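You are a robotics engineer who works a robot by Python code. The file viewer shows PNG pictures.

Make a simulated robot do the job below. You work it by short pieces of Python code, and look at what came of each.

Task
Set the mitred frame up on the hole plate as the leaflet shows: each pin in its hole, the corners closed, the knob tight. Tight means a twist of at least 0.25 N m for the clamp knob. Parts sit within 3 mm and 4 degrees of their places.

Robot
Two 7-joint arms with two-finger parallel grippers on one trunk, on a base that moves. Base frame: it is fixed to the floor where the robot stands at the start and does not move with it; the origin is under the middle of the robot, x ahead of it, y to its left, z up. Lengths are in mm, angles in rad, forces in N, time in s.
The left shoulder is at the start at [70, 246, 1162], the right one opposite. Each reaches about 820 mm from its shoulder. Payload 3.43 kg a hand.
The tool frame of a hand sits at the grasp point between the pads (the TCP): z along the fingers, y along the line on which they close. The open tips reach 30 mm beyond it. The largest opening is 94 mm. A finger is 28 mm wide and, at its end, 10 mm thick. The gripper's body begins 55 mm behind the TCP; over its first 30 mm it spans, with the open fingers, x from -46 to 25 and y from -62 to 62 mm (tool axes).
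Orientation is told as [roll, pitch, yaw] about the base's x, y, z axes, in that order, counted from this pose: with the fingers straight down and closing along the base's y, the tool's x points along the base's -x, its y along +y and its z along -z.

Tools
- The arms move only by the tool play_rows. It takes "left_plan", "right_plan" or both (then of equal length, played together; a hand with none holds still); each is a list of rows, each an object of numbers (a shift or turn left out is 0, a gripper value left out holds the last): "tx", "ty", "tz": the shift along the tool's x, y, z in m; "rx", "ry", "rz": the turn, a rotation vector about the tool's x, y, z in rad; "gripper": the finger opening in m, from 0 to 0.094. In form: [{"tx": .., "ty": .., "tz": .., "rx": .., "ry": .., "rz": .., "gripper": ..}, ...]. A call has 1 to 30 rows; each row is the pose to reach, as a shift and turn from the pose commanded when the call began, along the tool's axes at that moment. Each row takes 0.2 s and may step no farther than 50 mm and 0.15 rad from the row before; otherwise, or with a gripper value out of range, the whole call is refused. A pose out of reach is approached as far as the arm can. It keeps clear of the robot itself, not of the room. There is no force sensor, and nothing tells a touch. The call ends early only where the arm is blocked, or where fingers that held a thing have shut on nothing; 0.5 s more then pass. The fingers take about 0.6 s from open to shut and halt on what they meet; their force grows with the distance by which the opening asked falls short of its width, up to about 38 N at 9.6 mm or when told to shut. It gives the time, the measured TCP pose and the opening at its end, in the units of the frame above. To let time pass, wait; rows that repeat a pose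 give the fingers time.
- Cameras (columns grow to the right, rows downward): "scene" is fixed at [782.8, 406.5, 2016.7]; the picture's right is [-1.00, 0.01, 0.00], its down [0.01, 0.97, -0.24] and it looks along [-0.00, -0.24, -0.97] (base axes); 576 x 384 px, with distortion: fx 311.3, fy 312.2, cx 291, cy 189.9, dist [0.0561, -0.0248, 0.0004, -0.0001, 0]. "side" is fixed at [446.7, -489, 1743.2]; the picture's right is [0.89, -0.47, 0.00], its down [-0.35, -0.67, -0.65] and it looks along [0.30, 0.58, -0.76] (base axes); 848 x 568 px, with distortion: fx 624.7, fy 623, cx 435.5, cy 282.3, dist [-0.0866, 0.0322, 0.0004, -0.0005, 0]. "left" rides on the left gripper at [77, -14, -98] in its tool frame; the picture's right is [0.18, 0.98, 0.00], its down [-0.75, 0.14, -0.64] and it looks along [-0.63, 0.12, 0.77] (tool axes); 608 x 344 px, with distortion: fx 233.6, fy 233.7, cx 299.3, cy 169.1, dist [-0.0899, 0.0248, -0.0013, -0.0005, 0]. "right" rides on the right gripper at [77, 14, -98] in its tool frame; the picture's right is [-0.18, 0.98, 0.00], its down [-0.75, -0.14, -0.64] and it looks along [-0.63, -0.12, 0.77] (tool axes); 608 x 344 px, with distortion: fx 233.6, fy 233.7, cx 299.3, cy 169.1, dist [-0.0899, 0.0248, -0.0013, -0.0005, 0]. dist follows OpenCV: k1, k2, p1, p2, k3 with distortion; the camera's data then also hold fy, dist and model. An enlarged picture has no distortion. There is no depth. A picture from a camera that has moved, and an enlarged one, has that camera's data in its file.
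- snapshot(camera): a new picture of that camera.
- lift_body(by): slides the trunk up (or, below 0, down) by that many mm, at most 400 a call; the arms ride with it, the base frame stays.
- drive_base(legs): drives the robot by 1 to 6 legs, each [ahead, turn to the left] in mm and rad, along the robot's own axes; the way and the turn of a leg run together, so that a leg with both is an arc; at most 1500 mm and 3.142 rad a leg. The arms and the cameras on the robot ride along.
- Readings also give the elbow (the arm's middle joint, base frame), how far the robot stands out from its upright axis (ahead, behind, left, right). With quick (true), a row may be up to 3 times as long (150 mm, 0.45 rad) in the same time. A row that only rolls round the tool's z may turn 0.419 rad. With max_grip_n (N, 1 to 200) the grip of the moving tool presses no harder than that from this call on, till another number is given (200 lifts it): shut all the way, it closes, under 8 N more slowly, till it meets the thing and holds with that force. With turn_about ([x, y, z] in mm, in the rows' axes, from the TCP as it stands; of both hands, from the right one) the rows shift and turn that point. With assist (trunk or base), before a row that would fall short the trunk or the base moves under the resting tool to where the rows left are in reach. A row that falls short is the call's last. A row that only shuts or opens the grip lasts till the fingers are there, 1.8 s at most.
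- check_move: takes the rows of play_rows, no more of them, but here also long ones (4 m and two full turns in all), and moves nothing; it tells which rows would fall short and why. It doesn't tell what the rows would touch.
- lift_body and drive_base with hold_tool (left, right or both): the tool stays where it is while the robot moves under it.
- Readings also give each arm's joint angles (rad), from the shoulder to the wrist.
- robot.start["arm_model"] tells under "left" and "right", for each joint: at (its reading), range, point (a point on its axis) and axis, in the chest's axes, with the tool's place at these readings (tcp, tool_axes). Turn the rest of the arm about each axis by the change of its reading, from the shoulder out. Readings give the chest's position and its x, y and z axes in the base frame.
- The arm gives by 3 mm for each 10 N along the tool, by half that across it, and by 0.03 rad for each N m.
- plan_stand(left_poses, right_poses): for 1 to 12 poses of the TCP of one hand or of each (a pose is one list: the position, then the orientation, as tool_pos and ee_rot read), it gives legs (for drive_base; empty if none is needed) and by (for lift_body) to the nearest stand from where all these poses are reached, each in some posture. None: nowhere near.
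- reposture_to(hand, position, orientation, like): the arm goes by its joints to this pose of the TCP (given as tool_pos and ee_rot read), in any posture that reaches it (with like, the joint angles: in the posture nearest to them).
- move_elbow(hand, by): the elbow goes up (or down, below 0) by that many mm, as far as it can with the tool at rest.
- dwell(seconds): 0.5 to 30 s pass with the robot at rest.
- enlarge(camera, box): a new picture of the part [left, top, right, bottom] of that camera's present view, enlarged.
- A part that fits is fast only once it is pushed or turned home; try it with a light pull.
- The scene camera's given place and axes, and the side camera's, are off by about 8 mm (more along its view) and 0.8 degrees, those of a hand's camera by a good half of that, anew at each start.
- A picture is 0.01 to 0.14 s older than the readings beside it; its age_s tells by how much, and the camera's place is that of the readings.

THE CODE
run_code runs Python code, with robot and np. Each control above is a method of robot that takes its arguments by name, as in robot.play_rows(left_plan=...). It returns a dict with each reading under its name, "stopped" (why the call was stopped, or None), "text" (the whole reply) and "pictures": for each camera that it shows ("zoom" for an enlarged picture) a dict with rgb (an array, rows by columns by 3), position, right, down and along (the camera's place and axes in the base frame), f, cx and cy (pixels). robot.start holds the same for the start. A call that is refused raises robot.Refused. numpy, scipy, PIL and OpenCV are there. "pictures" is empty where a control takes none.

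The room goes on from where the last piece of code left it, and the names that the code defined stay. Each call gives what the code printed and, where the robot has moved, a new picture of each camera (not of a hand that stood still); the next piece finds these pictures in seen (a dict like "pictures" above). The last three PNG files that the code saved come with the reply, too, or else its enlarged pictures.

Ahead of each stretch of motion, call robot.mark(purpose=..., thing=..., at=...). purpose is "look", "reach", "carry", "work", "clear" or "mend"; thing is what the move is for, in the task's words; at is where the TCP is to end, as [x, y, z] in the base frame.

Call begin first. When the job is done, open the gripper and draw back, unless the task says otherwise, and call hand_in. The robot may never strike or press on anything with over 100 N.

Request:
begin()

```text
The code runs in /workdir/runs/start0.
time_s: 0.0
left_tool_pos: [517.9, 275.7, 1193.8]
left_ee_rot: [0.0, -0.002, -0.001]
left_gripper_width: 94.2
left_joint angles: [2.81, 0.311, 0.227, 1.485, 0.136, -1.669, 0.695]
left_elbow: [189.4, 326.9, 1414.0]
right_tool_pos: [340.4, -111.1, 1204.0]
right_ee_rot: [0.001, 0.001, 0.0]
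right_gripper_width: 94.0
right_joint angles: [2.615, 0.712, 1.222, 2.033, 1.775, 1.951, -2.587]
right_elbow: [199.6, -415.5, 1362.9]
trunk travel left (down, up): [-742.0, 98.0]
robot x, y, heading: [-0.0, -1.0, -0.001]
stands out: [577.0, 272.0, 394.0, 486.0]
chest position: [-1.1, 0.5, 1161.9]
chest axes: [[1.0, 0.0, -0.0001], [0.0, 1.0, 0.0], [0.0001, 0.0, 1.0]]
at 0 s; pictures: scene, right, left, side
```

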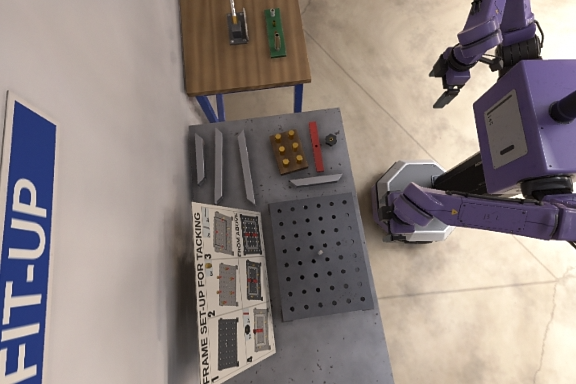

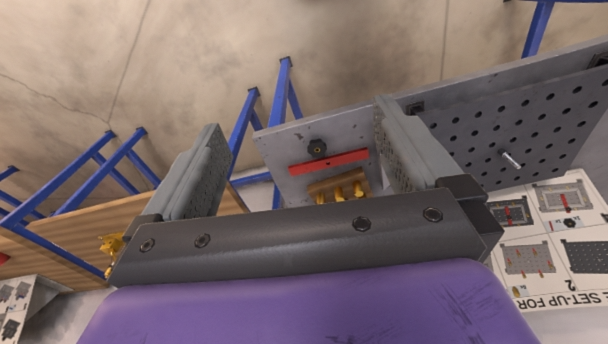

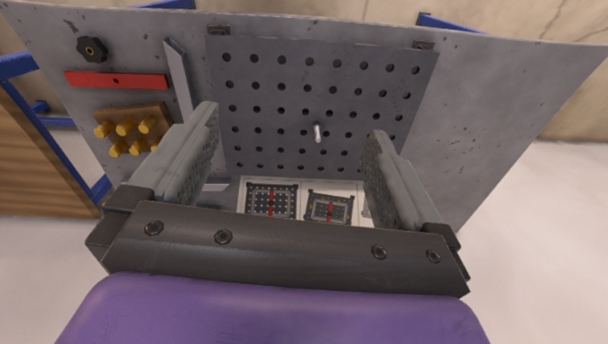

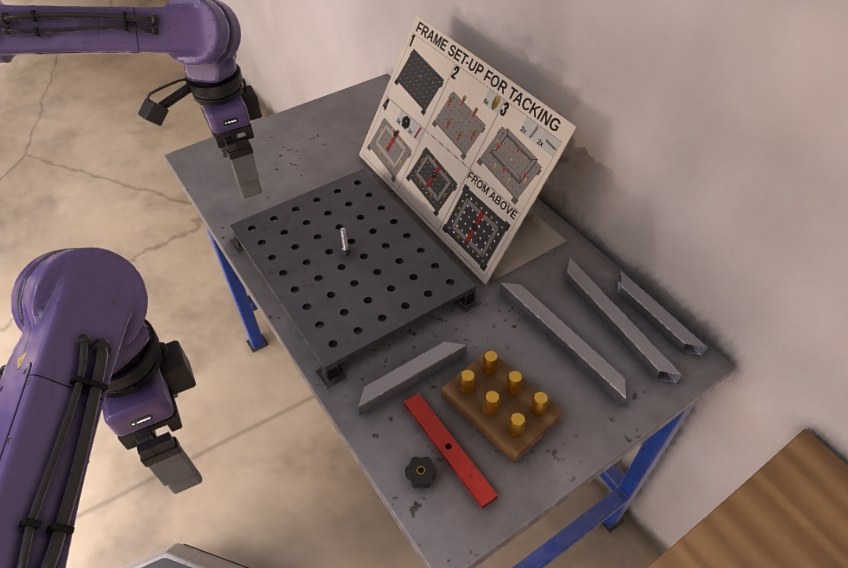

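```python
from PIL import Image
import cv2
def save(p,name,scale=1):
    im=Image.fromarray(p['rgb'] if isinstance(p,dict) else p)
    if scale!=1: im=im.resize((int(im.width*scale),int(im.height*scale)),Image.LANCZOS)
    im.save(name)
r=robot.enlarge(camera='side',box=[350,5,590,290]); p=r['pictures']['zoom']; print(r['text']); print({k:v for k,v in p.items() if k!='rgb'},p['rgb'].shape)
save(p,'a.png')
r=robot.enlarge(camera='scene',box=[180,195,290,384]); p=r['pictures']['zoom']; print(p['rgb'].shape)
save(np.rot90(p['rgb'],-1).copy(),'b.png')
print(robot.start.keys())
print(robot.start['arm_model'])
```

```text
1.96 times; it has an f, cx and cy of its own
{'position': array([ 446.7, -489. , 1743.2]), 'right': array([ 0.8852, -0.4652,  0.    ]), 'down': array([-0.3529, -0.6715, -0.6516]), 'along': array([ 0.3031,  0.5768, -0.7586]), 'f': 1223.1, 'cx': 354.4, 'cy': 556.5, 'age_s': 0.042} (572, 848, 3)
(384, 576, 3)
dict_keys(['stopped', 'text', 'time_s', 'left_tool_pos', 'left_ee_rot', 'left_gripper_width', 'left_joint angles', 'left_elbow', 'right_tool_pos', 'right_ee_rot', 'right_gripper_width', 'right_joint angles', 'right_elbow', 'trunk travel left (down, up)', 'robot x, y, heading', 'stands out', 'chest position', 'chest axes', 'pictures', 'arm_model'])
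{'left': {'at': [2.80998, 0.31032, 0.22602, 1.4858, 0.13579, -1.66906, 0.69482], 'range': [[-1.15192, 2.96706], [-0.40143, 2.56563], [-2.56563, 2.56563], [0.03491, 2.51327], [-2.86234, 2.86234], [-2.86234, 2.86234], [-3.00197, 3.00197]], 'point': [[69.9, 177.0, 0.1], [69.9, 246.3, 0.1], [96.8, 272.8, 78.3], [187.6, 328.3, 253.3], [297.8, 317.9, 261.8], [517.7, 275.4, 222.0], [517.8, 275.4, 167.0]], 'axis': [[0.0, -1.0, 0.0], [-0.9456, 0.0, 0.3254], [-0.3098, -0.3053, -0.9004], [0.1151, 0.928, -0.3542], [-0.9667, 0.1867, 0.1751], [-0.5555, -0.665, 0.4992], [-0.0016, -0.0001, 1.0]], 'slides': [False, False, False, False, False, False, False], 'tcp': [518.0, 275.4, 32.0], 'tool_axes': [[-1.0, 0.0004, -0.0016], [0.0004, 1.0, 0.0001], [0.0016, 0.0001, -1.0]]}, 'right': {'at': [2.61398, 0.71192, 1.22156, 2.03348, 1.775, 1.95145, -2.58745], 'range': [[-1.15192, 2.96706], [-0.40143, 2.56563], [-2.56563, 2.56563], [0.03491, 2.51327], [-2.86234, 2.86234], [-2.86234, 2.86234], [-3.00197, 3.00197]], 'point': [[69.9, -177.1, 0.1], [69.9, -246.3, 0.1], [103.0, -303.1, 56.9], [198.1, -414.4, 200.1], [256.0, -323.0, 225.2], [340.4, -111.8, 231.7], [340.4, -111.9, 176.7]], 'axis': [[0.0, -1.0, 0.0], [0.8641, 0.0, -0.5034], [0.3811, -0.6533, 0.6541], [-0.6993, 0.2591, 0.6662], [0.371, 0.9282, 0.0285], [-0.4553, 0.7362, -0.5007], [0.0007, -0.0002, -1.0]], 'slides': [False, False, False, False, False, False, False], 'tcp': [340.5, -111.9, 41.7], 'tool_axes': [[-1.0, 0.0, -0.0007], [0.0, 1.0, -0.0002], [0.0007, -0.0002, -1.0]]}}
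at 0 s; pictures: a.png, b.png
```

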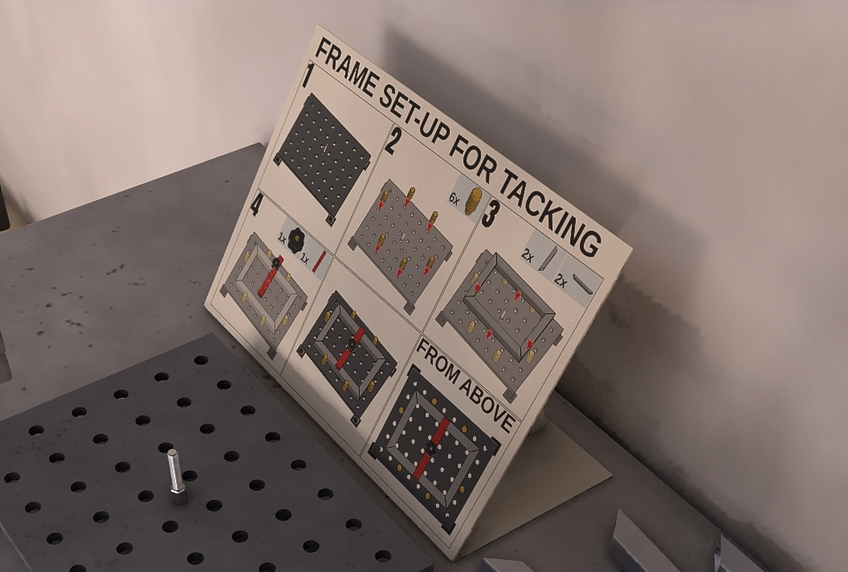

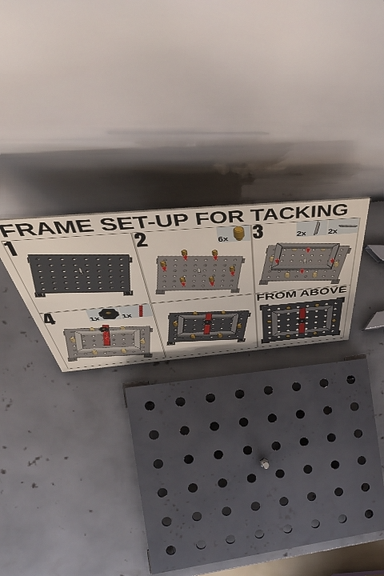

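```python
Z={}
def zoom(cam,box,name=None):
    p=robot.enlarge(camera=cam,box=box)['pictures']['zoom']
    if name: save(p,name)
    return p
def ray(p,u,v):
    cx,cy=p['cx'],p['cy']; fx=p['f']; fy=p.get('fy',fx)
    if 'dist' in p and p['dist'] is not None:
        K=np.array([[fx,0,cx],[0,fy,cy],[0,0,1.]])
        x,y=cv2.undistortPoints(np.array([[[u,v]]],float),K,np.array(p['dist'],float))[0,0]
    else: x,y=(u-cx)/fx,(v-cy)/fy
    d=x*np.array(p['right'])+y*np.array(p['down'])+np.array(p['along'])
    return np.array(p['position'],float),d/np.linalg.norm(d)
def proj(p,P):
    P=np.atleast_2d(P).astype(float)-np.array(p['position'])
    M=np.array([p['right'],p['down'],p['along']]); c=P@M.T
    fx=p['f']; fy=p.get('fy',fx)
    K=np.array([[fx,0,p['cx']],[0,fy,p['cy']],[0,0,1.]])
    d=np.array(p['dist'],float) if p.get('dist') is not None else np.zeros(5)
    return cv2.projectPoints(c,np.zeros(3),np.zeros(3),K,d)[0][:,0]
def onz(p,u,v,z):
    o,d=ray(p,u,v); return o+d*(z-o[2])/d[2]
Z['above']=zoom('side',[436,170,526,280],'a.png')
Z['p2']=zoom('side',[425,65,510,175],'b.png')
Z['p3']=zoom('side',[470,100,570,215],'c.png')
print({k:v for k,v in robot.start['pictures']['side'].items() if k!='rgb'})
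```

```text
{'position': array([ 446.7, -489. , 1743.2]), 'right': array([ 0.8852, -0.4652,  0.    ]), 'down': array([-0.3529, -0.6715, -0.6516]), 'along': array([ 0.3031,  0.5768, -0.7586]), 'f': 624.7, 'cx': 435.5, 'cy': 282.3, 'fy': 623.0, 'dist': array([-0.0866,  0.0322,  0.0004, -0.0005,  0.    ]), 'model': 'radial', 'age_s': 0.042}
at 0 s; pictures: a.png, b.png, c.png
```

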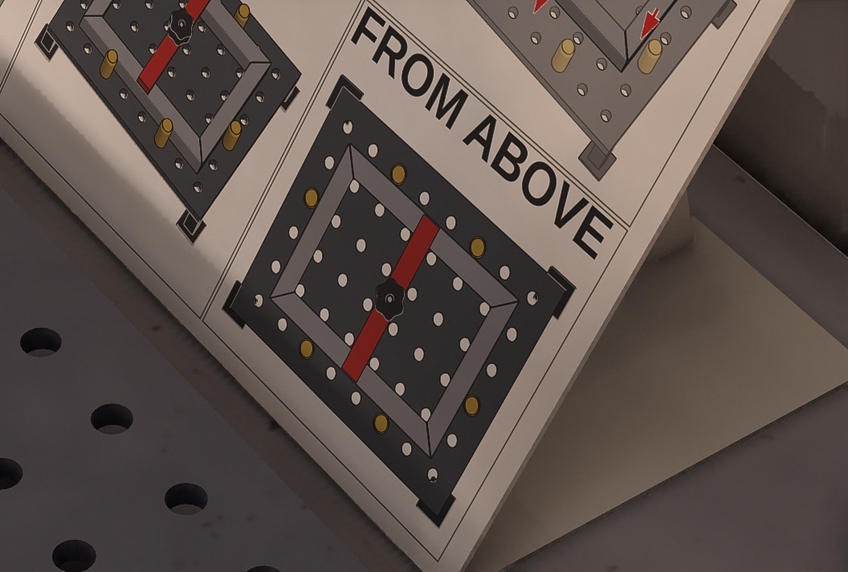

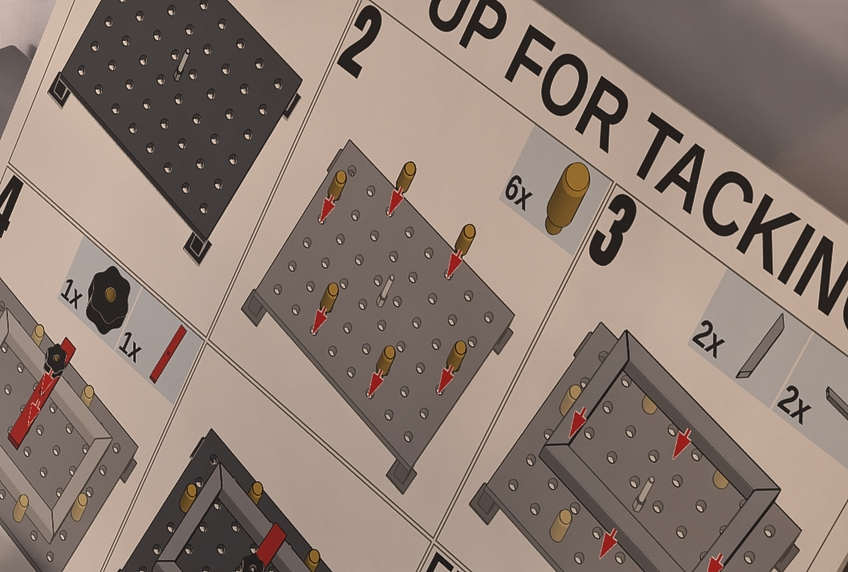

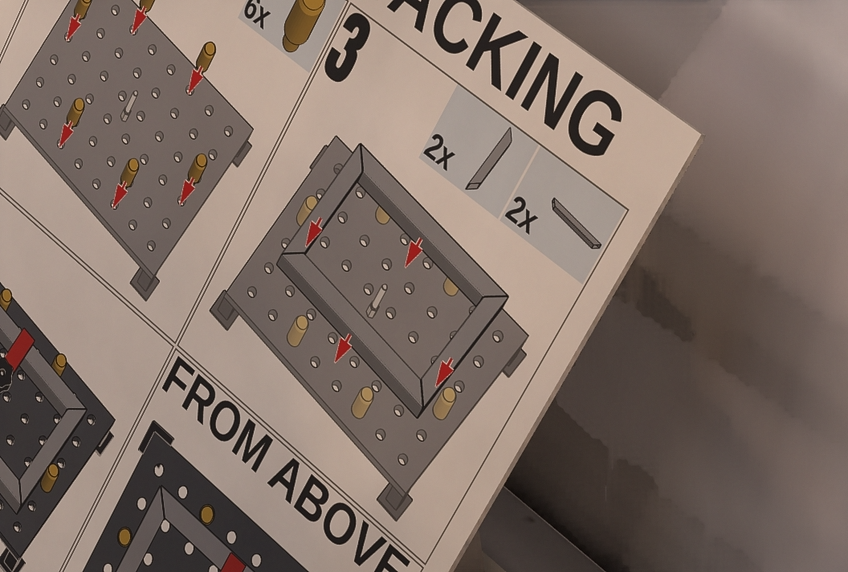

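```python
src=np.float32([[347,127],[532,298],[432,475],[258,300]])
dst=np.float32([[0,0],[350,0],[350,250],[0,250]])*2+150
H=cv2.getPerspectiveTransform(src,dst)
save(cv2.warpPerspective(Z['above']['rgb'],H,(1000,800),flags=cv2.INTER_CUBIC),'a.png')
Z['p4']=zoom('side',[360,90,470,215],'b.png')
Z['parts']=zoom('side',[350,320,580,520],'c.png')
```

```text
at 0 s; pictures: a.png, b.png, c.png
```

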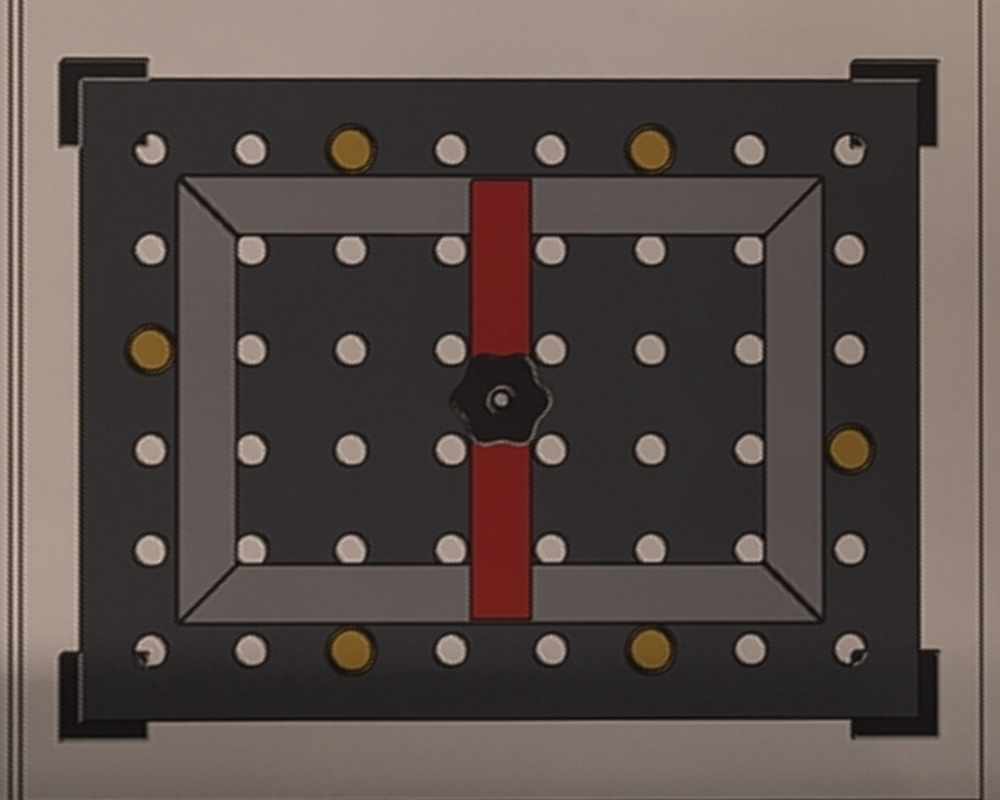

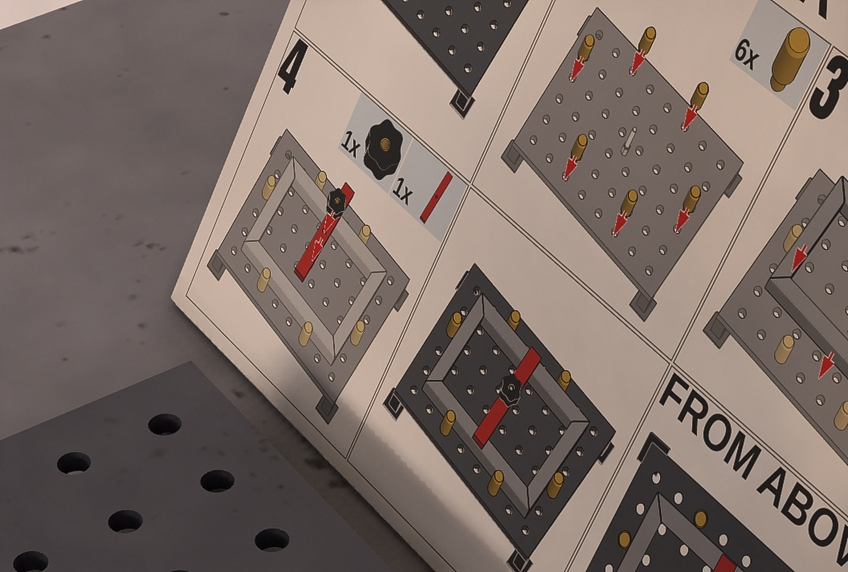

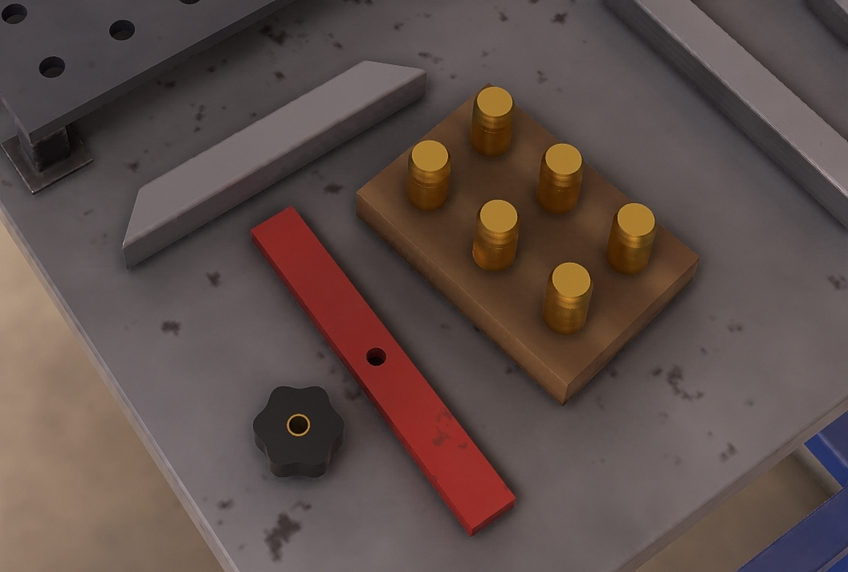

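```python
Z['plate_side']=zoom('side',[220,160,490,390],'a.png')
Z['plate_scene']=zoom('scene',[260,190,385,325]); save(Z['plate_scene'],'b.png',2)
Z['plate_left']=zoom('left',[200,20,445,185]); save(Z['plate_left'],'c.png',2)
for k in ['plate_side','plate_scene','plate_left']: print({a:b for a,b in Z[k].items() if a!='rgb'},Z[k]['rgb'].shape)
```

```text
{'position': array([ 446.7, -489. , 1743.2]), 'right': array([ 0.8852, -0.4652,  0.    ]), 'down': array([-0.3529, -0.6715, -0.6516]), 'along': array([ 0.3031,  0.5768, -0.7586]), 'f': 1529.0, 'cx': 623.9, 'cy': 304.1, 'age_s': 0.042} (572, 848, 3)
{'position': array([ 782.8,  406.5, 2016.7]), 'right': array([-0.9999,  0.0106,  0.    ]), 'down': array([ 0.0103,  0.9705, -0.241 ]), 'along': array([-0.0026, -0.241 , -0.9705]), 'f': 897.1, 'cx': 197.7, 'cy': -0.3, 'age_s': 0.034} (384, 576, 3)
{'position': array([ 442.3,  260.2, 1291.6]), 'right': array([-1.846e-01,  9.828e-01,  6.000e-04]), 'down': array([0.7522, 0.1409, 0.6437]), 'along': array([ 0.6325,  0.1193, -0.7652]), 'f': 461.8, 'cx': 253.4, 'cy': 312.6, 'age_s': 0.047} (346, 608, 3)
at 0 s; pictures: a.png, b.png, c.png
```

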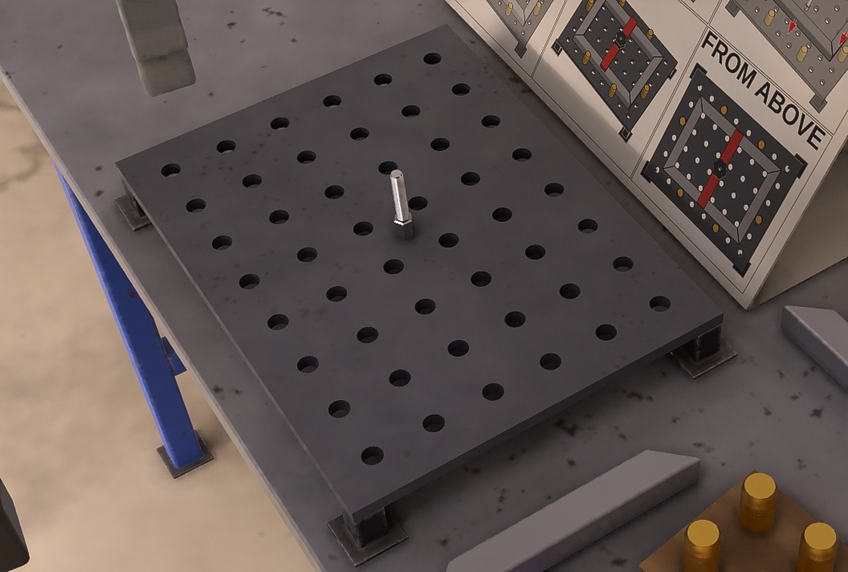

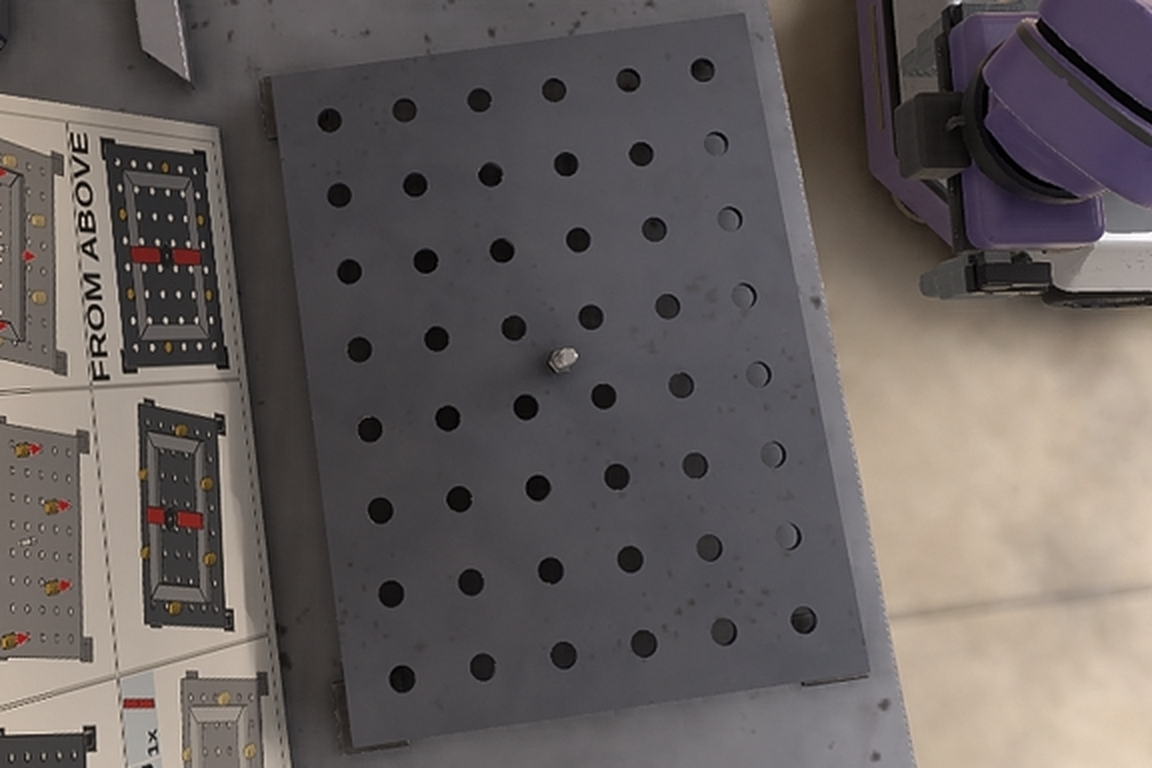

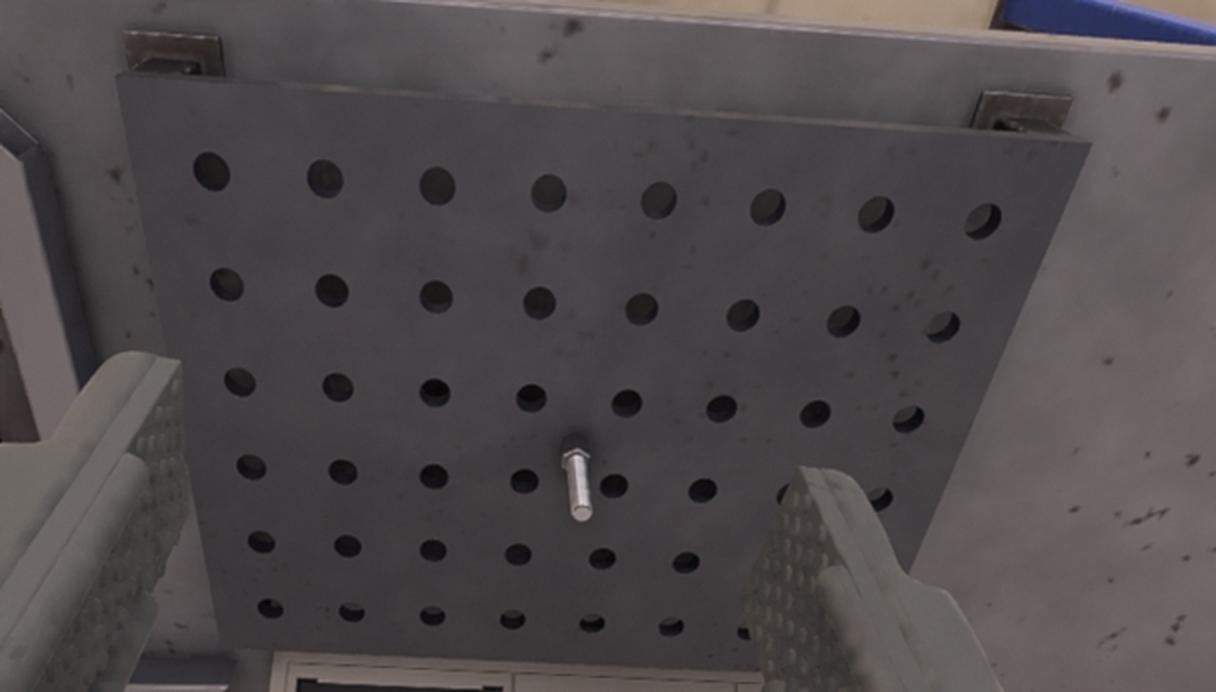

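```python
from scipy.optimize import least_squares, minimize
from scipy.spatial.transform import Rotation as Rot
from scipy import ndimage as ndi
Z['plate_right']=zoom('right',[410,50,608,200]); save(Z['plate_right'],'a.png',2)
Z['parts_right']=zoom('right',[270,120,390,210]); save(Z['parts_right'],'b.png',2)
Z['parts_left']=zoom('left',[50,25,200,170]); save(Z['parts_left'],'c.png',2)
def G(i,j): return np.array([(i-2.5)*50,(j-3.5)*50,0.])
init={'plate_side':[((0,0),(372,455)),((5,0),(659,303)),((5,7),(432,58)),((0,7),(171,170))],
'plate_scene':[((0,0),(351,35)),((5,0),(164.5,60)),((5,7),(201,339)),((0,7),(402,310))],
'plate_left':[((0,0),(105.5,85.5)),((5,0),(135,304)),((5,5),(335,313)),((0,7),(491,110))]}
for k,v in init.items():
    p=Z[k]; K=np.array([[p['f'],0,p['cx']],[0,p['f'],p['cy']],[0,0,1]])
    ok,rv,tv=cv2.solvePnP(np.array([G(*a) for a,b in v]),np.array([b for a,b in v],float),K,None,flags=cv2.SOLVEPNP_IPPE)
    M=np.array([p['right'],p['down'],p['along']]).T
    R=M@cv2.Rodrigues(rv)[0]; t=M@tv[:,0]+p['position']
    print(k,t.round(1),Rot.from_matrix(R).as_euler('xyz',degrees=True).round(2))
```

```text
plate_side [683.1 337.3 850. ] [ 0.05 -0.2   6.81]
plate_scene [678.3 355.4 850.5] [ 1.69 -0.45  7.15]
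plate_left [676.3 341.  847.6] [-0.27 -0.12  7.1 ]
at 0 s; pictures: a.png, b.png, c.png
```

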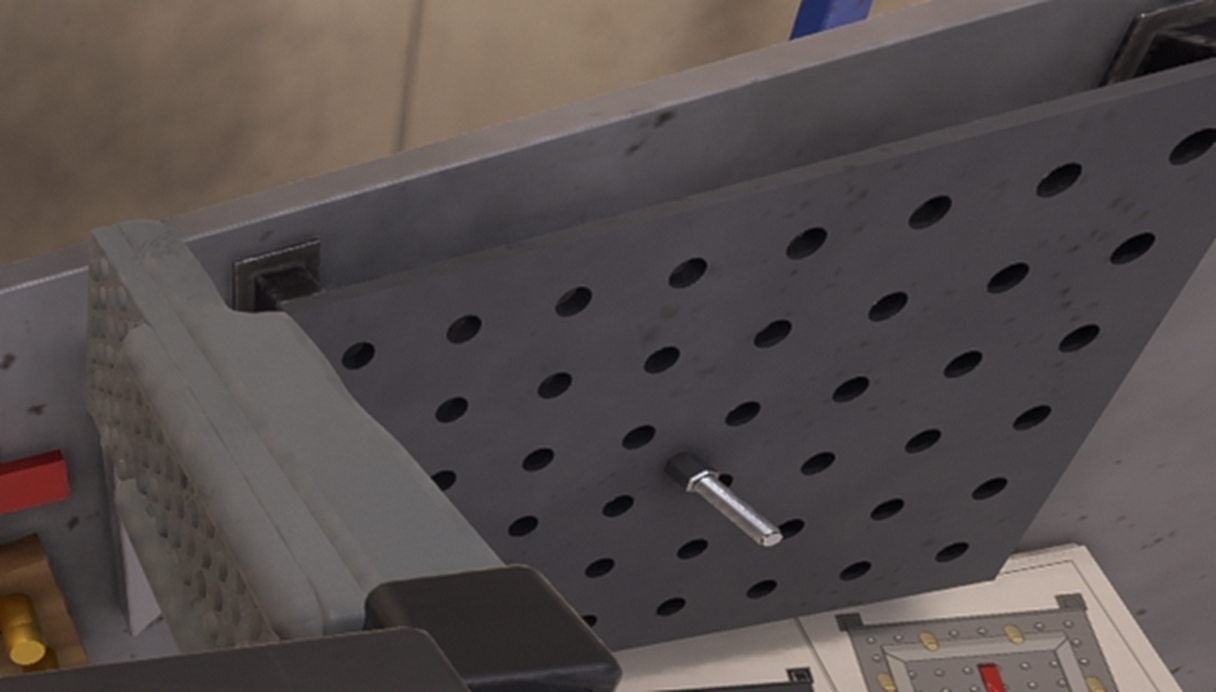

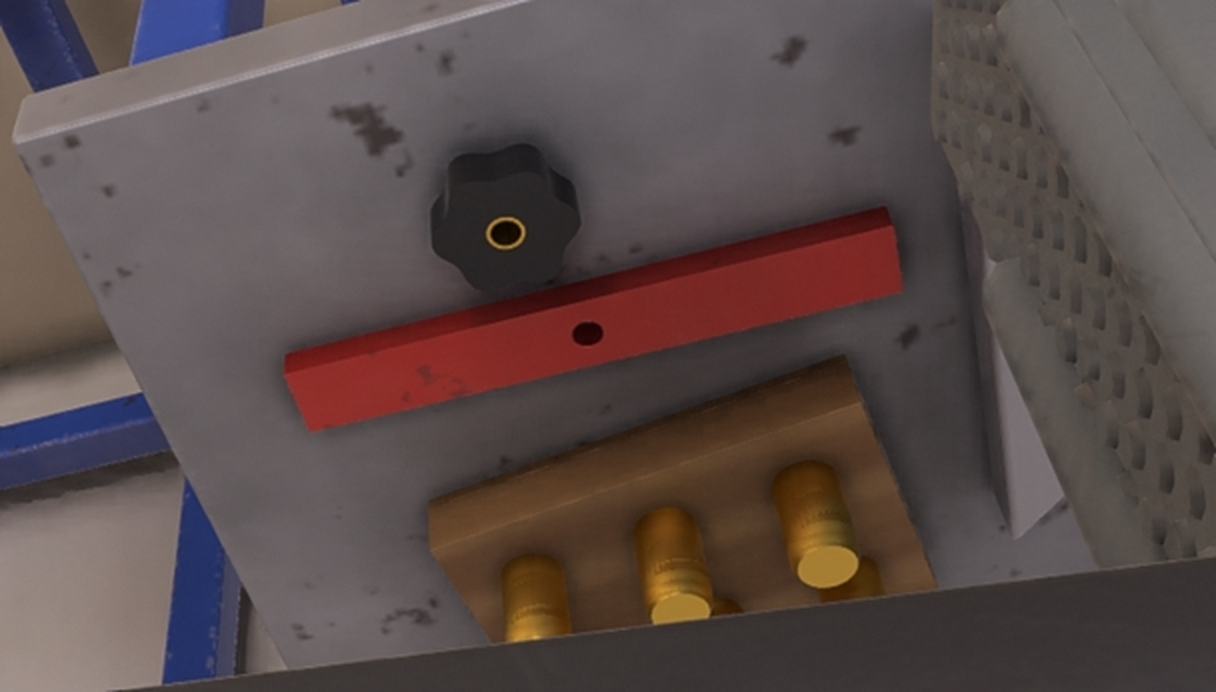

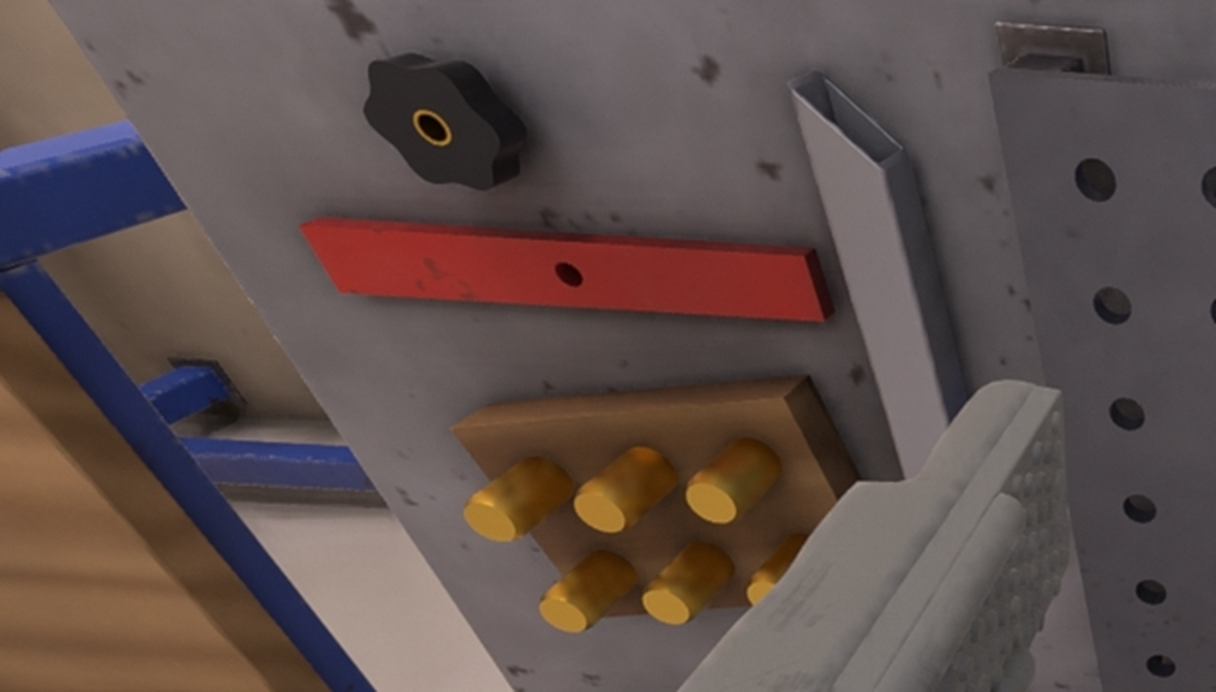

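```python
def gray(p): return p['rgb'].astype(np.float32).mean(2)
def samp(img,uv):
    sh=uv.shape[:-1]; uv=uv.reshape(-1,2)
    if img.ndim==2: return ndi.map_coordinates(img,[uv[:,1],uv[:,0]],order=1,mode='nearest').reshape(sh)
    return np.stack([ndi.map_coordinates(img[...,c],[uv[:,1],uv[:,0]],order=1,mode='nearest') for c in range(3)],-1).reshape(sh+(3,))
def fitcircle(img,to_px,c0,r0,w=2.5,n=48,iters=3,sign=0,angs=None):
    """to_px maps Nx2 plane points to px"""
    c=np.array(c0,float); r=r0
    th=np.linspace(0,2*np.pi,n,endpoint=False) if angs is None else angs
    D=np.c_[np.cos(th),np.sin(th)]
    for it in range(iters):
        s=np.linspace(-w,w,41)
        P=c+D[:,None,:]*(r+s)[None,:,None]
        I=samp(img,to_px(P.reshape(-1,2)).reshape(len(th),41,2))
        g=ndi.gaussian_filter1d(I,2.0,axis=1,order=1,mode='nearest')
        if g.ndim==3: g=np.linalg.norm(g,axis=2)
        else: g=np.abs(g) if sign==0 else g*sign
        k=np.clip(g.argmax(1),1,39); a=np.arange(len(th))
        y0,y1,y2=g[a,k-1],g[a,k],g[a,k+1]
        off=np.clip(0.5*(y0-y2)/(y0-2*y1+y2-1e-9),-1,1)
        E=c+D*(r+s[k]+off*(s[1]-s[0]))[:,None]
        f=least_squares(lambda x:np.linalg.norm(E-x[:2],axis=1)-x[2],[c[0],c[1],r],loss='cauchy',f_scale=0.15)
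        c,r=f.x[:2],f.x[2]; w=max(w*0.7,1.5)
    return c,r,np.percentile(np.abs(f.fun),80)
def Kof(p): return np.array([[p['f'],0,p['cx']],[0,p.get('fy',p['f']),p['cy']],[0,0,1.]])
init['plate_right']=[((0,0),(179,177.5)),((0,6),(529,90)),((5,7),(476,275.5)),((5,4),(335.5,303))]
HOB={}
for k,v in init.items():
    p=Z[k]; img=gray(p)
    H=cv2.getPerspectiveTransform(np.float32([G(*a)[:2] for a,b in v]),np.float32([b for a,b in v]))
    tp=lambda P:cv2.perspectiveTransform(np.asarray(P,float).reshape(-1,1,2),H)[:,0]
    ob=[]
    for i in range(6):
        for j in range(8):
            q=tp(G(i,j)[:2])[0]
            if not(10<q[0]<img.shape[1]-10 and 10<q[1]<img.shape[0]-10): continue
            c,r,e=fitcircle(img,tp,G(i,j)[:2],8)
            if e<0.35 and abs(r-8.1)<0.6: ob.append((i,j,*tp(c)[0],r,e))
    ob=np.array(ob); HOB[k]=ob
    X=np.array([G(a[0],a[1]) for a in ob])
    ok,rv,tv=cv2.solvePnP(X,ob[:,2:4].copy(),Kof(p),None)
    res=cv2.projectPoints(X,rv,tv,Kof(p),None)[0][:,0]-ob[:,2:4]
    M=np.array([p['right'],p['down'],p['along']]).T
    R=M@cv2.Rodrigues(rv)[0]; t=M@tv[:,0]+p['position']
    print(k,len(ob),ob[:,4].mean().round(2),res.std().round(3),np.abs(res).max().round(2),t.round(1),Rot.from_matrix(R).as_euler('xyz',degrees=True).round(2))
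Z['bars_side']=zoom('side',[490,245,720,415],'a.png')
Z['bars_scene']=zoom('scene',[180,120,275,210]); save(Z['bars_scene'],'b.png',2)
Z['parts_scene']=zoom('scene',[262,115,352,195]); save(Z['parts_scene'],'c.png',2)
```

```text
plate_side 45 8.02 0.042 0.13 [682.6 335.8 851.6] [ 0.03 -0.02  6.83]
plate_scene 42 7.97 0.071 0.29 [678.6 355.7 849.7] [ 0.29 -0.21  7.23]
plate_left 37 7.91 0.054 0.16 [676.4 340.8 848. ] [-0.12  0.08  7.13]
plate_right 11 7.94 0.047 0.1 [671.7 339.7 843.5] [-0.18  0.22  6.73]
at 0 s; pictures: a.png, b.png, c.png
```

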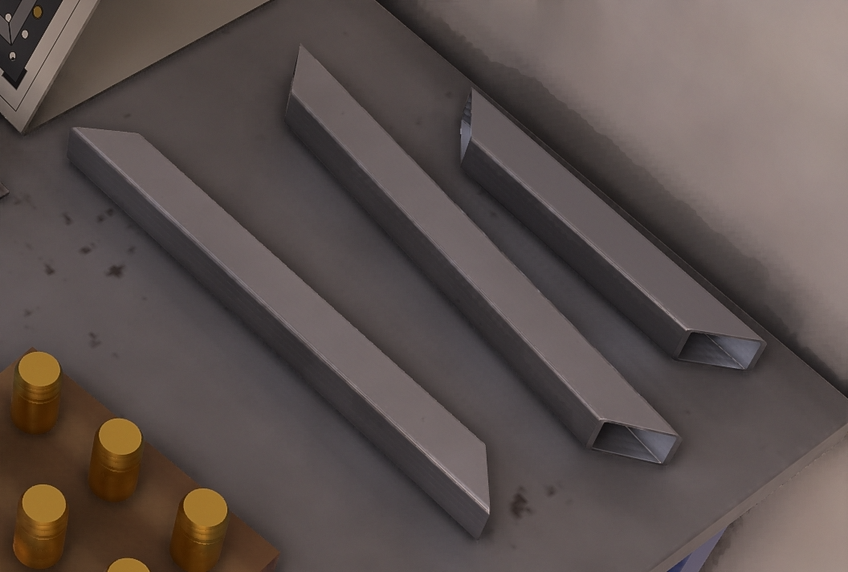

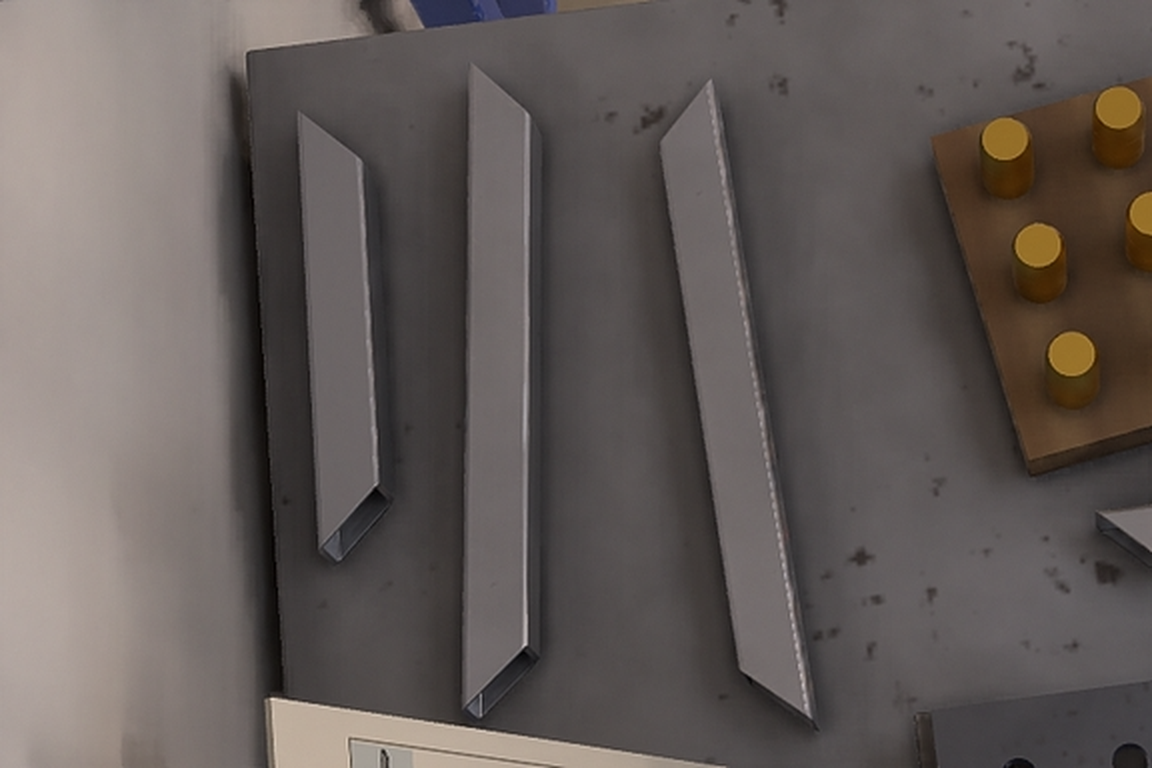

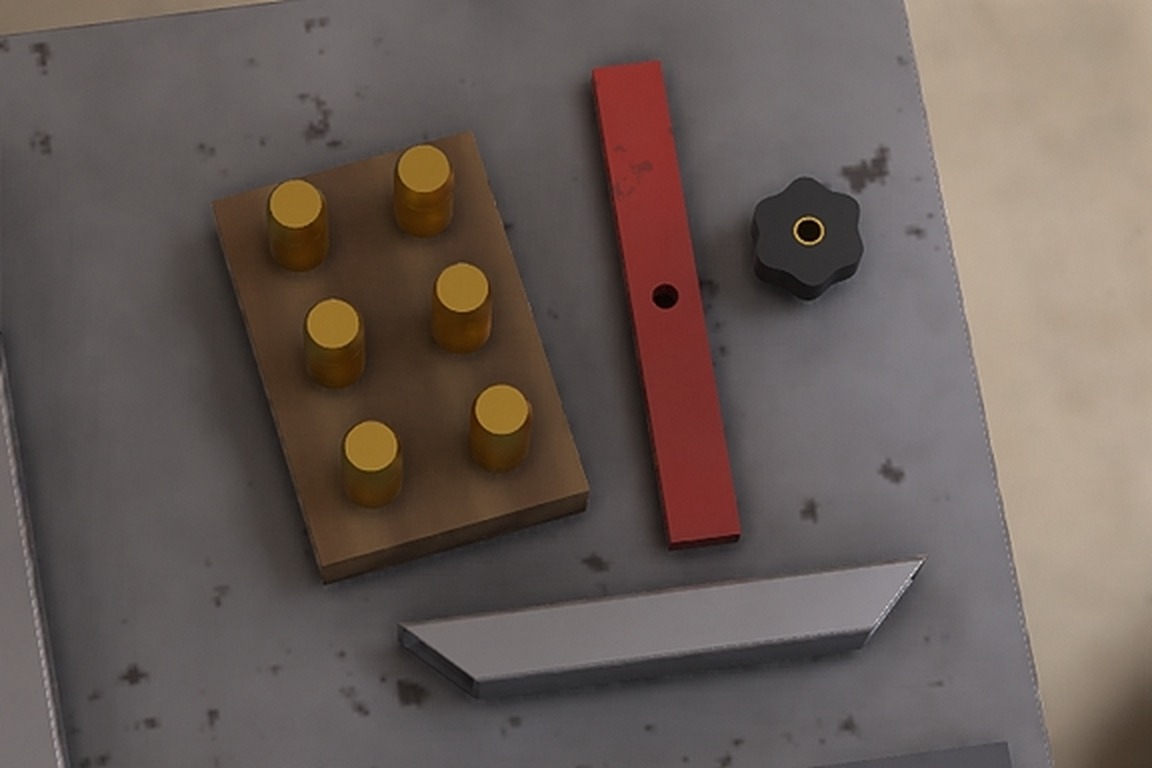

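```python
PL=np.array([676.5,340.5,848.,np.radians(7.0)])
def Rz(a): return Rot.from_euler('z',a).as_matrix()
def W(q,pl=None):
    pl=PL if pl is None else pl
    return np.asarray(q,float)@Rz(pl[3]).T+pl[:3]
def Pinv(P,pl=None):
    pl=PL if pl is None else pl
    return (np.asarray(P,float)-pl[:3])@Rz(pl[3])
def orth(M):
    u,s,vt=np.linalg.svd(M); return u@vt
def corr(p,e):
    """e: shift(3), rotvec(3) in the camera's own axes"""
    M=orth(np.array([p['right'],p['down'],p['along']]).T)
    q=dict(p); q['position']=np.array(p['position'])+M@e[:3]
    M2=M@Rot.from_rotvec(e[3:]).as_matrix(); q['right'],q['down'],q['along']=M2.T
    return q
CE={}
for k in HOB:
    ob=HOB[k]; X=W([G(a[0],a[1]) for a in ob])
    f=least_squares(lambda e:(proj(corr(Z[k],e),X)-ob[:,2:4]).ravel(),np.zeros(6),x_scale=[1,1,1,.001,.001,.001])
    CE[k.split('_')[1]]=f.x; print(k,f.x[:3].round(1),np.degrees(f.x[3:]).round(2))
def C(k): return corr(Z[k],CE[k.split('_')[1]])
def tri(obs):
    A=np.zeros((3,3));b=np.zeros(3);rs=[]
    for p,(u,v) in obs:
        o,d=ray(p,u,v); N=np.eye(3)-np.outer(d,d); A+=N;b+=N@o; rs.append((o,N))
    X=np.linalg.solve(A,b); return X,[round(float(np.linalg.norm(N@(X-o))),2) for o,N in rs]
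T={'knob':[('parts_side',(298.5,425)),('parts_scene',(404.3,115.2)),('parts_right',(252.7,116.2)),('parts_left',(216,63.3))],
'straphole':[('parts_side',(376,356.5)),('parts_scene',(332.3,147.8)),('parts_right',(293.5,166.5)),('parts_left',(284,136.7))],
'pinA':[('parts_side',(429.5,155)),('parts_scene',(251,204.6)),('parts_right',(413.7,283)),('parts_left',(355.5,250.6))],
'pinF':[('parts_side',(635.5,220)),('parts_scene',(147.5,101.6))],
'stud':[('plate_side',(397,173.5)),('plate_scene',(284.5,178.5)),('plate_left',(290.7,256.3)),('plate_right',(385,269.5))],
'blockcorner':[('parts_side',(357,193)),('parts_scene',(294,245.5)),('parts_left',(393.5,195))],
'blockcornerbot':[('parts_side',(358,216)),('parts_scene',(293,255)),('parts_left',(404,188))],
'spot':[('parts_side',(171,327)),('parts_scene',(445.5,235)),('parts_left',(353.5,34)),('parts_right',(395,25))],
'spot2':[('parts_side',(213,278)),('parts_scene',(404.5,255)),('parts_left',(384,84.5)),('parts_right',(422,67))],
'barL2a':[('bars_side',(301.5,44)),('bars_scene',(231,354))],
'barL2b':[('bars_side',(682,436)),('bars_scene',(235.5,31))],
'barS2a':[('bars_side',(471.5,88)),('bars_scene',(159,275))],
'barS2b':[('bars_side',(767,342)),('bars_scene',(149,55.5))],
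}
for n,o in T.items():
    X,e=tri([(C(k),uv) for k,uv in o]); print(n,X.round(1),e)
Z['lf_side']=zoom('side',[200,110,290,205],'a.png')
Z['rf_side']=zoom('side',[110,400,220,500],'b.png')
Z['rf_scene']=zoom('scene',[420,55,480,115]); save(Z['rf_scene'],'c.png',2)
```

```text
plate_side [-5.   0.3  4. ] [-0.03 -0.11 -0.13]
plate_scene [-1.8 -8.4  4.4] [0.31 0.22 0.18]
plate_left [-0.7 -0.8 -0.2] [-0.09  0.    0.17]
plate_right [-1.7  5.3  2.5] [-0.16  0.35 -0.05]
Traceback (most recent call last):
  File "code7", line 44, in <module>
    X,e=tri([(C(k),uv) for k,uv in o]); print(n,X.round(1),e)
              ~^^^
  File "code7", line 23, in C
    def C(k): return corr(Z[k],CE[k.split('_')[1]])
                          ~^^^
KeyError: 'parts_side'
at 0 s; pictures: none, as the robot has not moved
```

```python
Z['parts_side']=Z['parts']
for n,o in T.items():
    X,e=tri([(C(k),uv) for k,uv in o]); print(n,X.round(1),e)
Z['lf_side']=zoom('side',[200,110,290,205],'a.png')
Z['rf_side']=zoom('side',[110,400,220,500],'b.png')
Z['rf_scene']=zoom('scene',[420,55,480,115]); save(Z['rf_scene'],'c.png',2)
```

```text
knob [ 609.2 -117.4  825.7] [0.53, 0.54, 0.46, 0.18]
straphole [669.7 -95.  809.7] [0.38, 0.42, 0.36, 0.3]
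pinA [742.9 -22.9 867.9] [0.47, 0.43, 0.45, 0.43]
pinF [ 825.9 -114.1  866.8] [0.21, 0.21]
stud [676.8 340.8 915.3] [0.65, 1.17, 0.13, 0.42]
blockcorner [705.7  -2.5 821.7] [1.49, 0.48, 1.5]
blockcornerbot [706.5  -3.1 798.1] [0.91, 1.42, 0.86]
spot [574.7 -18.4 797.9] [0.41, 0.19, 0.45, 0.29]
spot2 [610.3  -1.3 798.3] [0.12, 0.32, 0.35, 0.18]
barL2a [1075.   143.4  826.2] [0.44, 0.44]
barL2b [1085.8 -175.9  826.9] [1.18, 1.18]
barS2a [1144.9   67.8  825.1] [0.24, 0.24]
barS2b [1167.9 -151.7  826.1] [1.08, 1.08]
at 0 s; pictures: a.png, b.png, c.png
```

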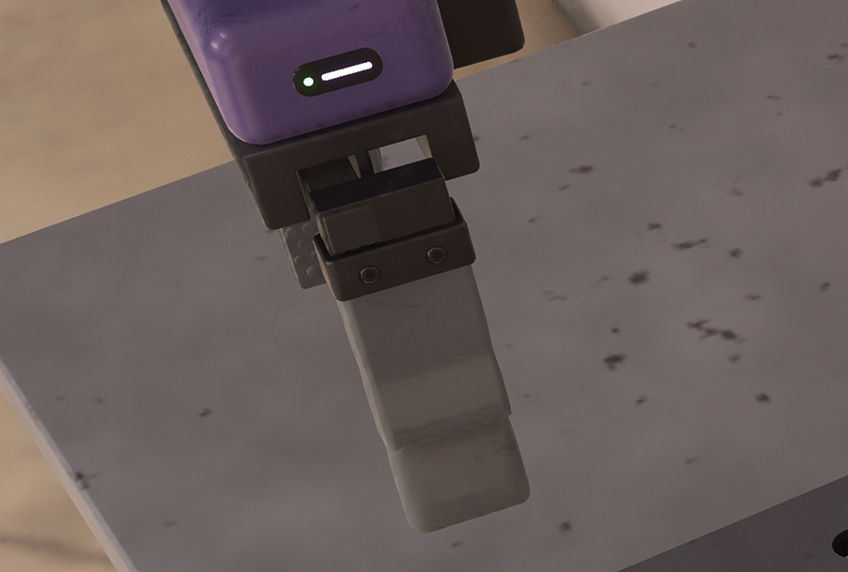

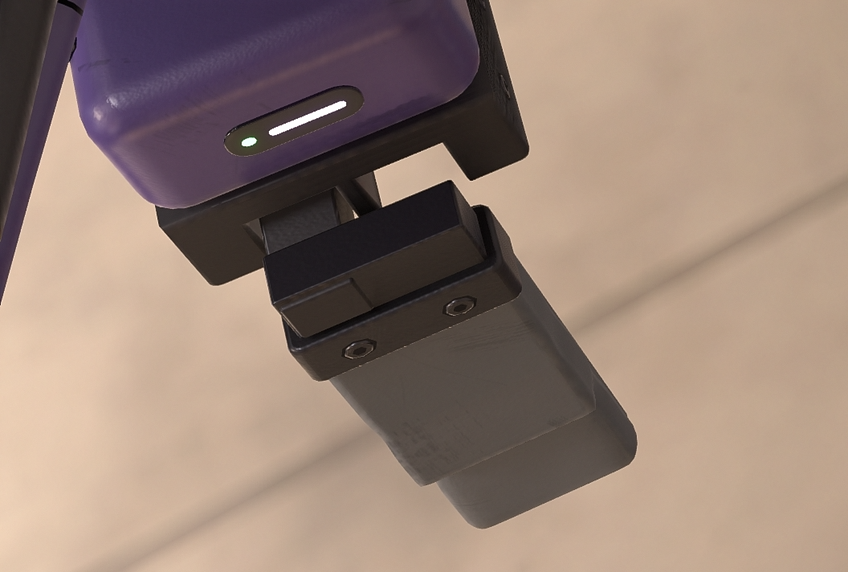

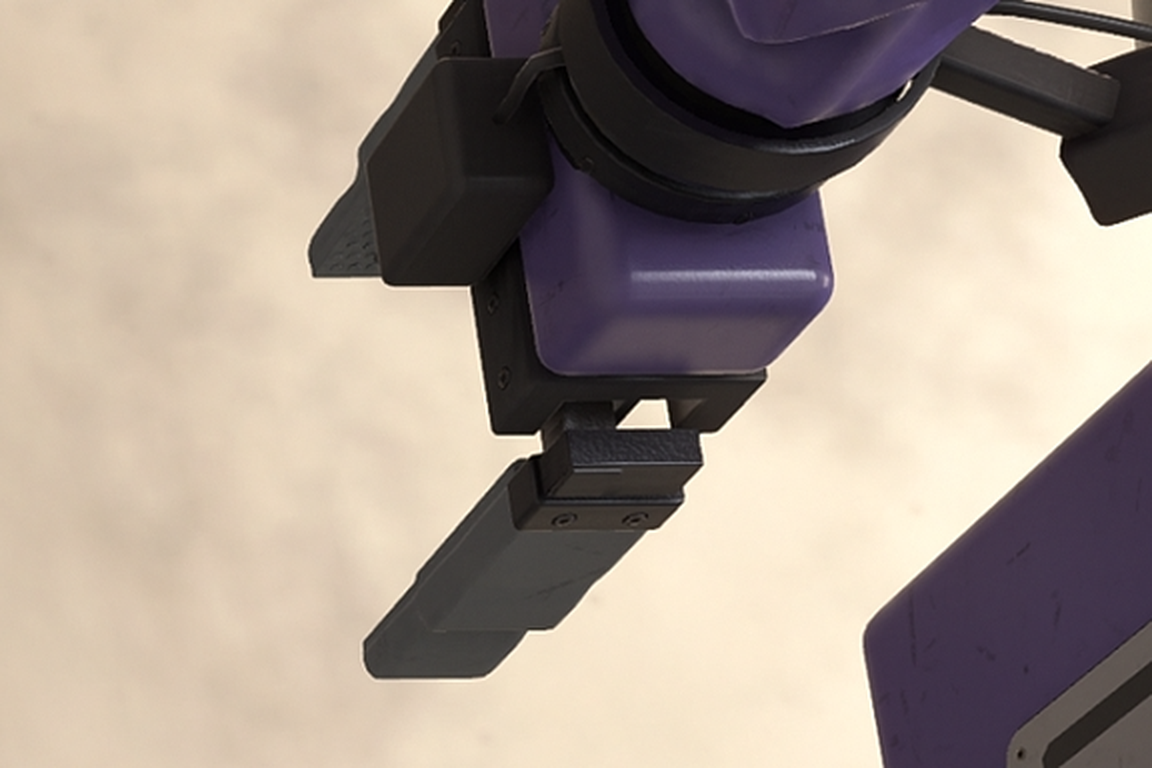

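```python
Z['robot_scene']=zoom('scene',[350,0,576,260]); save(Z['robot_scene'],'a.png',2)
Z['legs_right']=zoom('right',[180,0,608,220]); save(Z['legs_right'],'b.png',2)
Z['wall_side']=zoom('side',[480,300,848,568],'c.png')
print(robot.plan_stand(right_poses=[[1142,-43,835,0,0,1.67]])['text'])
print(robot.plan_stand(right_poses=[[1142,-43,835,0,0,-1.47]])['text'])
print(robot.plan_stand(right_poses=[[1142,-43,835,0,0,1.67],[655,515,900,0,0,1.67],[550,400,900,0,0,1.67],[609,-117,840,0,0,0]])['text'])
```

```text
legs: [[0.0, 0.278], [546.0, 0.0], [0.0, -0.016]]
by: 0.0
legs: [[0.0, 0.278], [546.0, 0.0], [0.0, -0.016]]
by: 0.0
legs: [[0.0, 0.541], [437.3, 0.0], [0.0, 0.506]]
by: 0.0
at 0 s; pictures: scene, side, a.png, b.png, c.png
```

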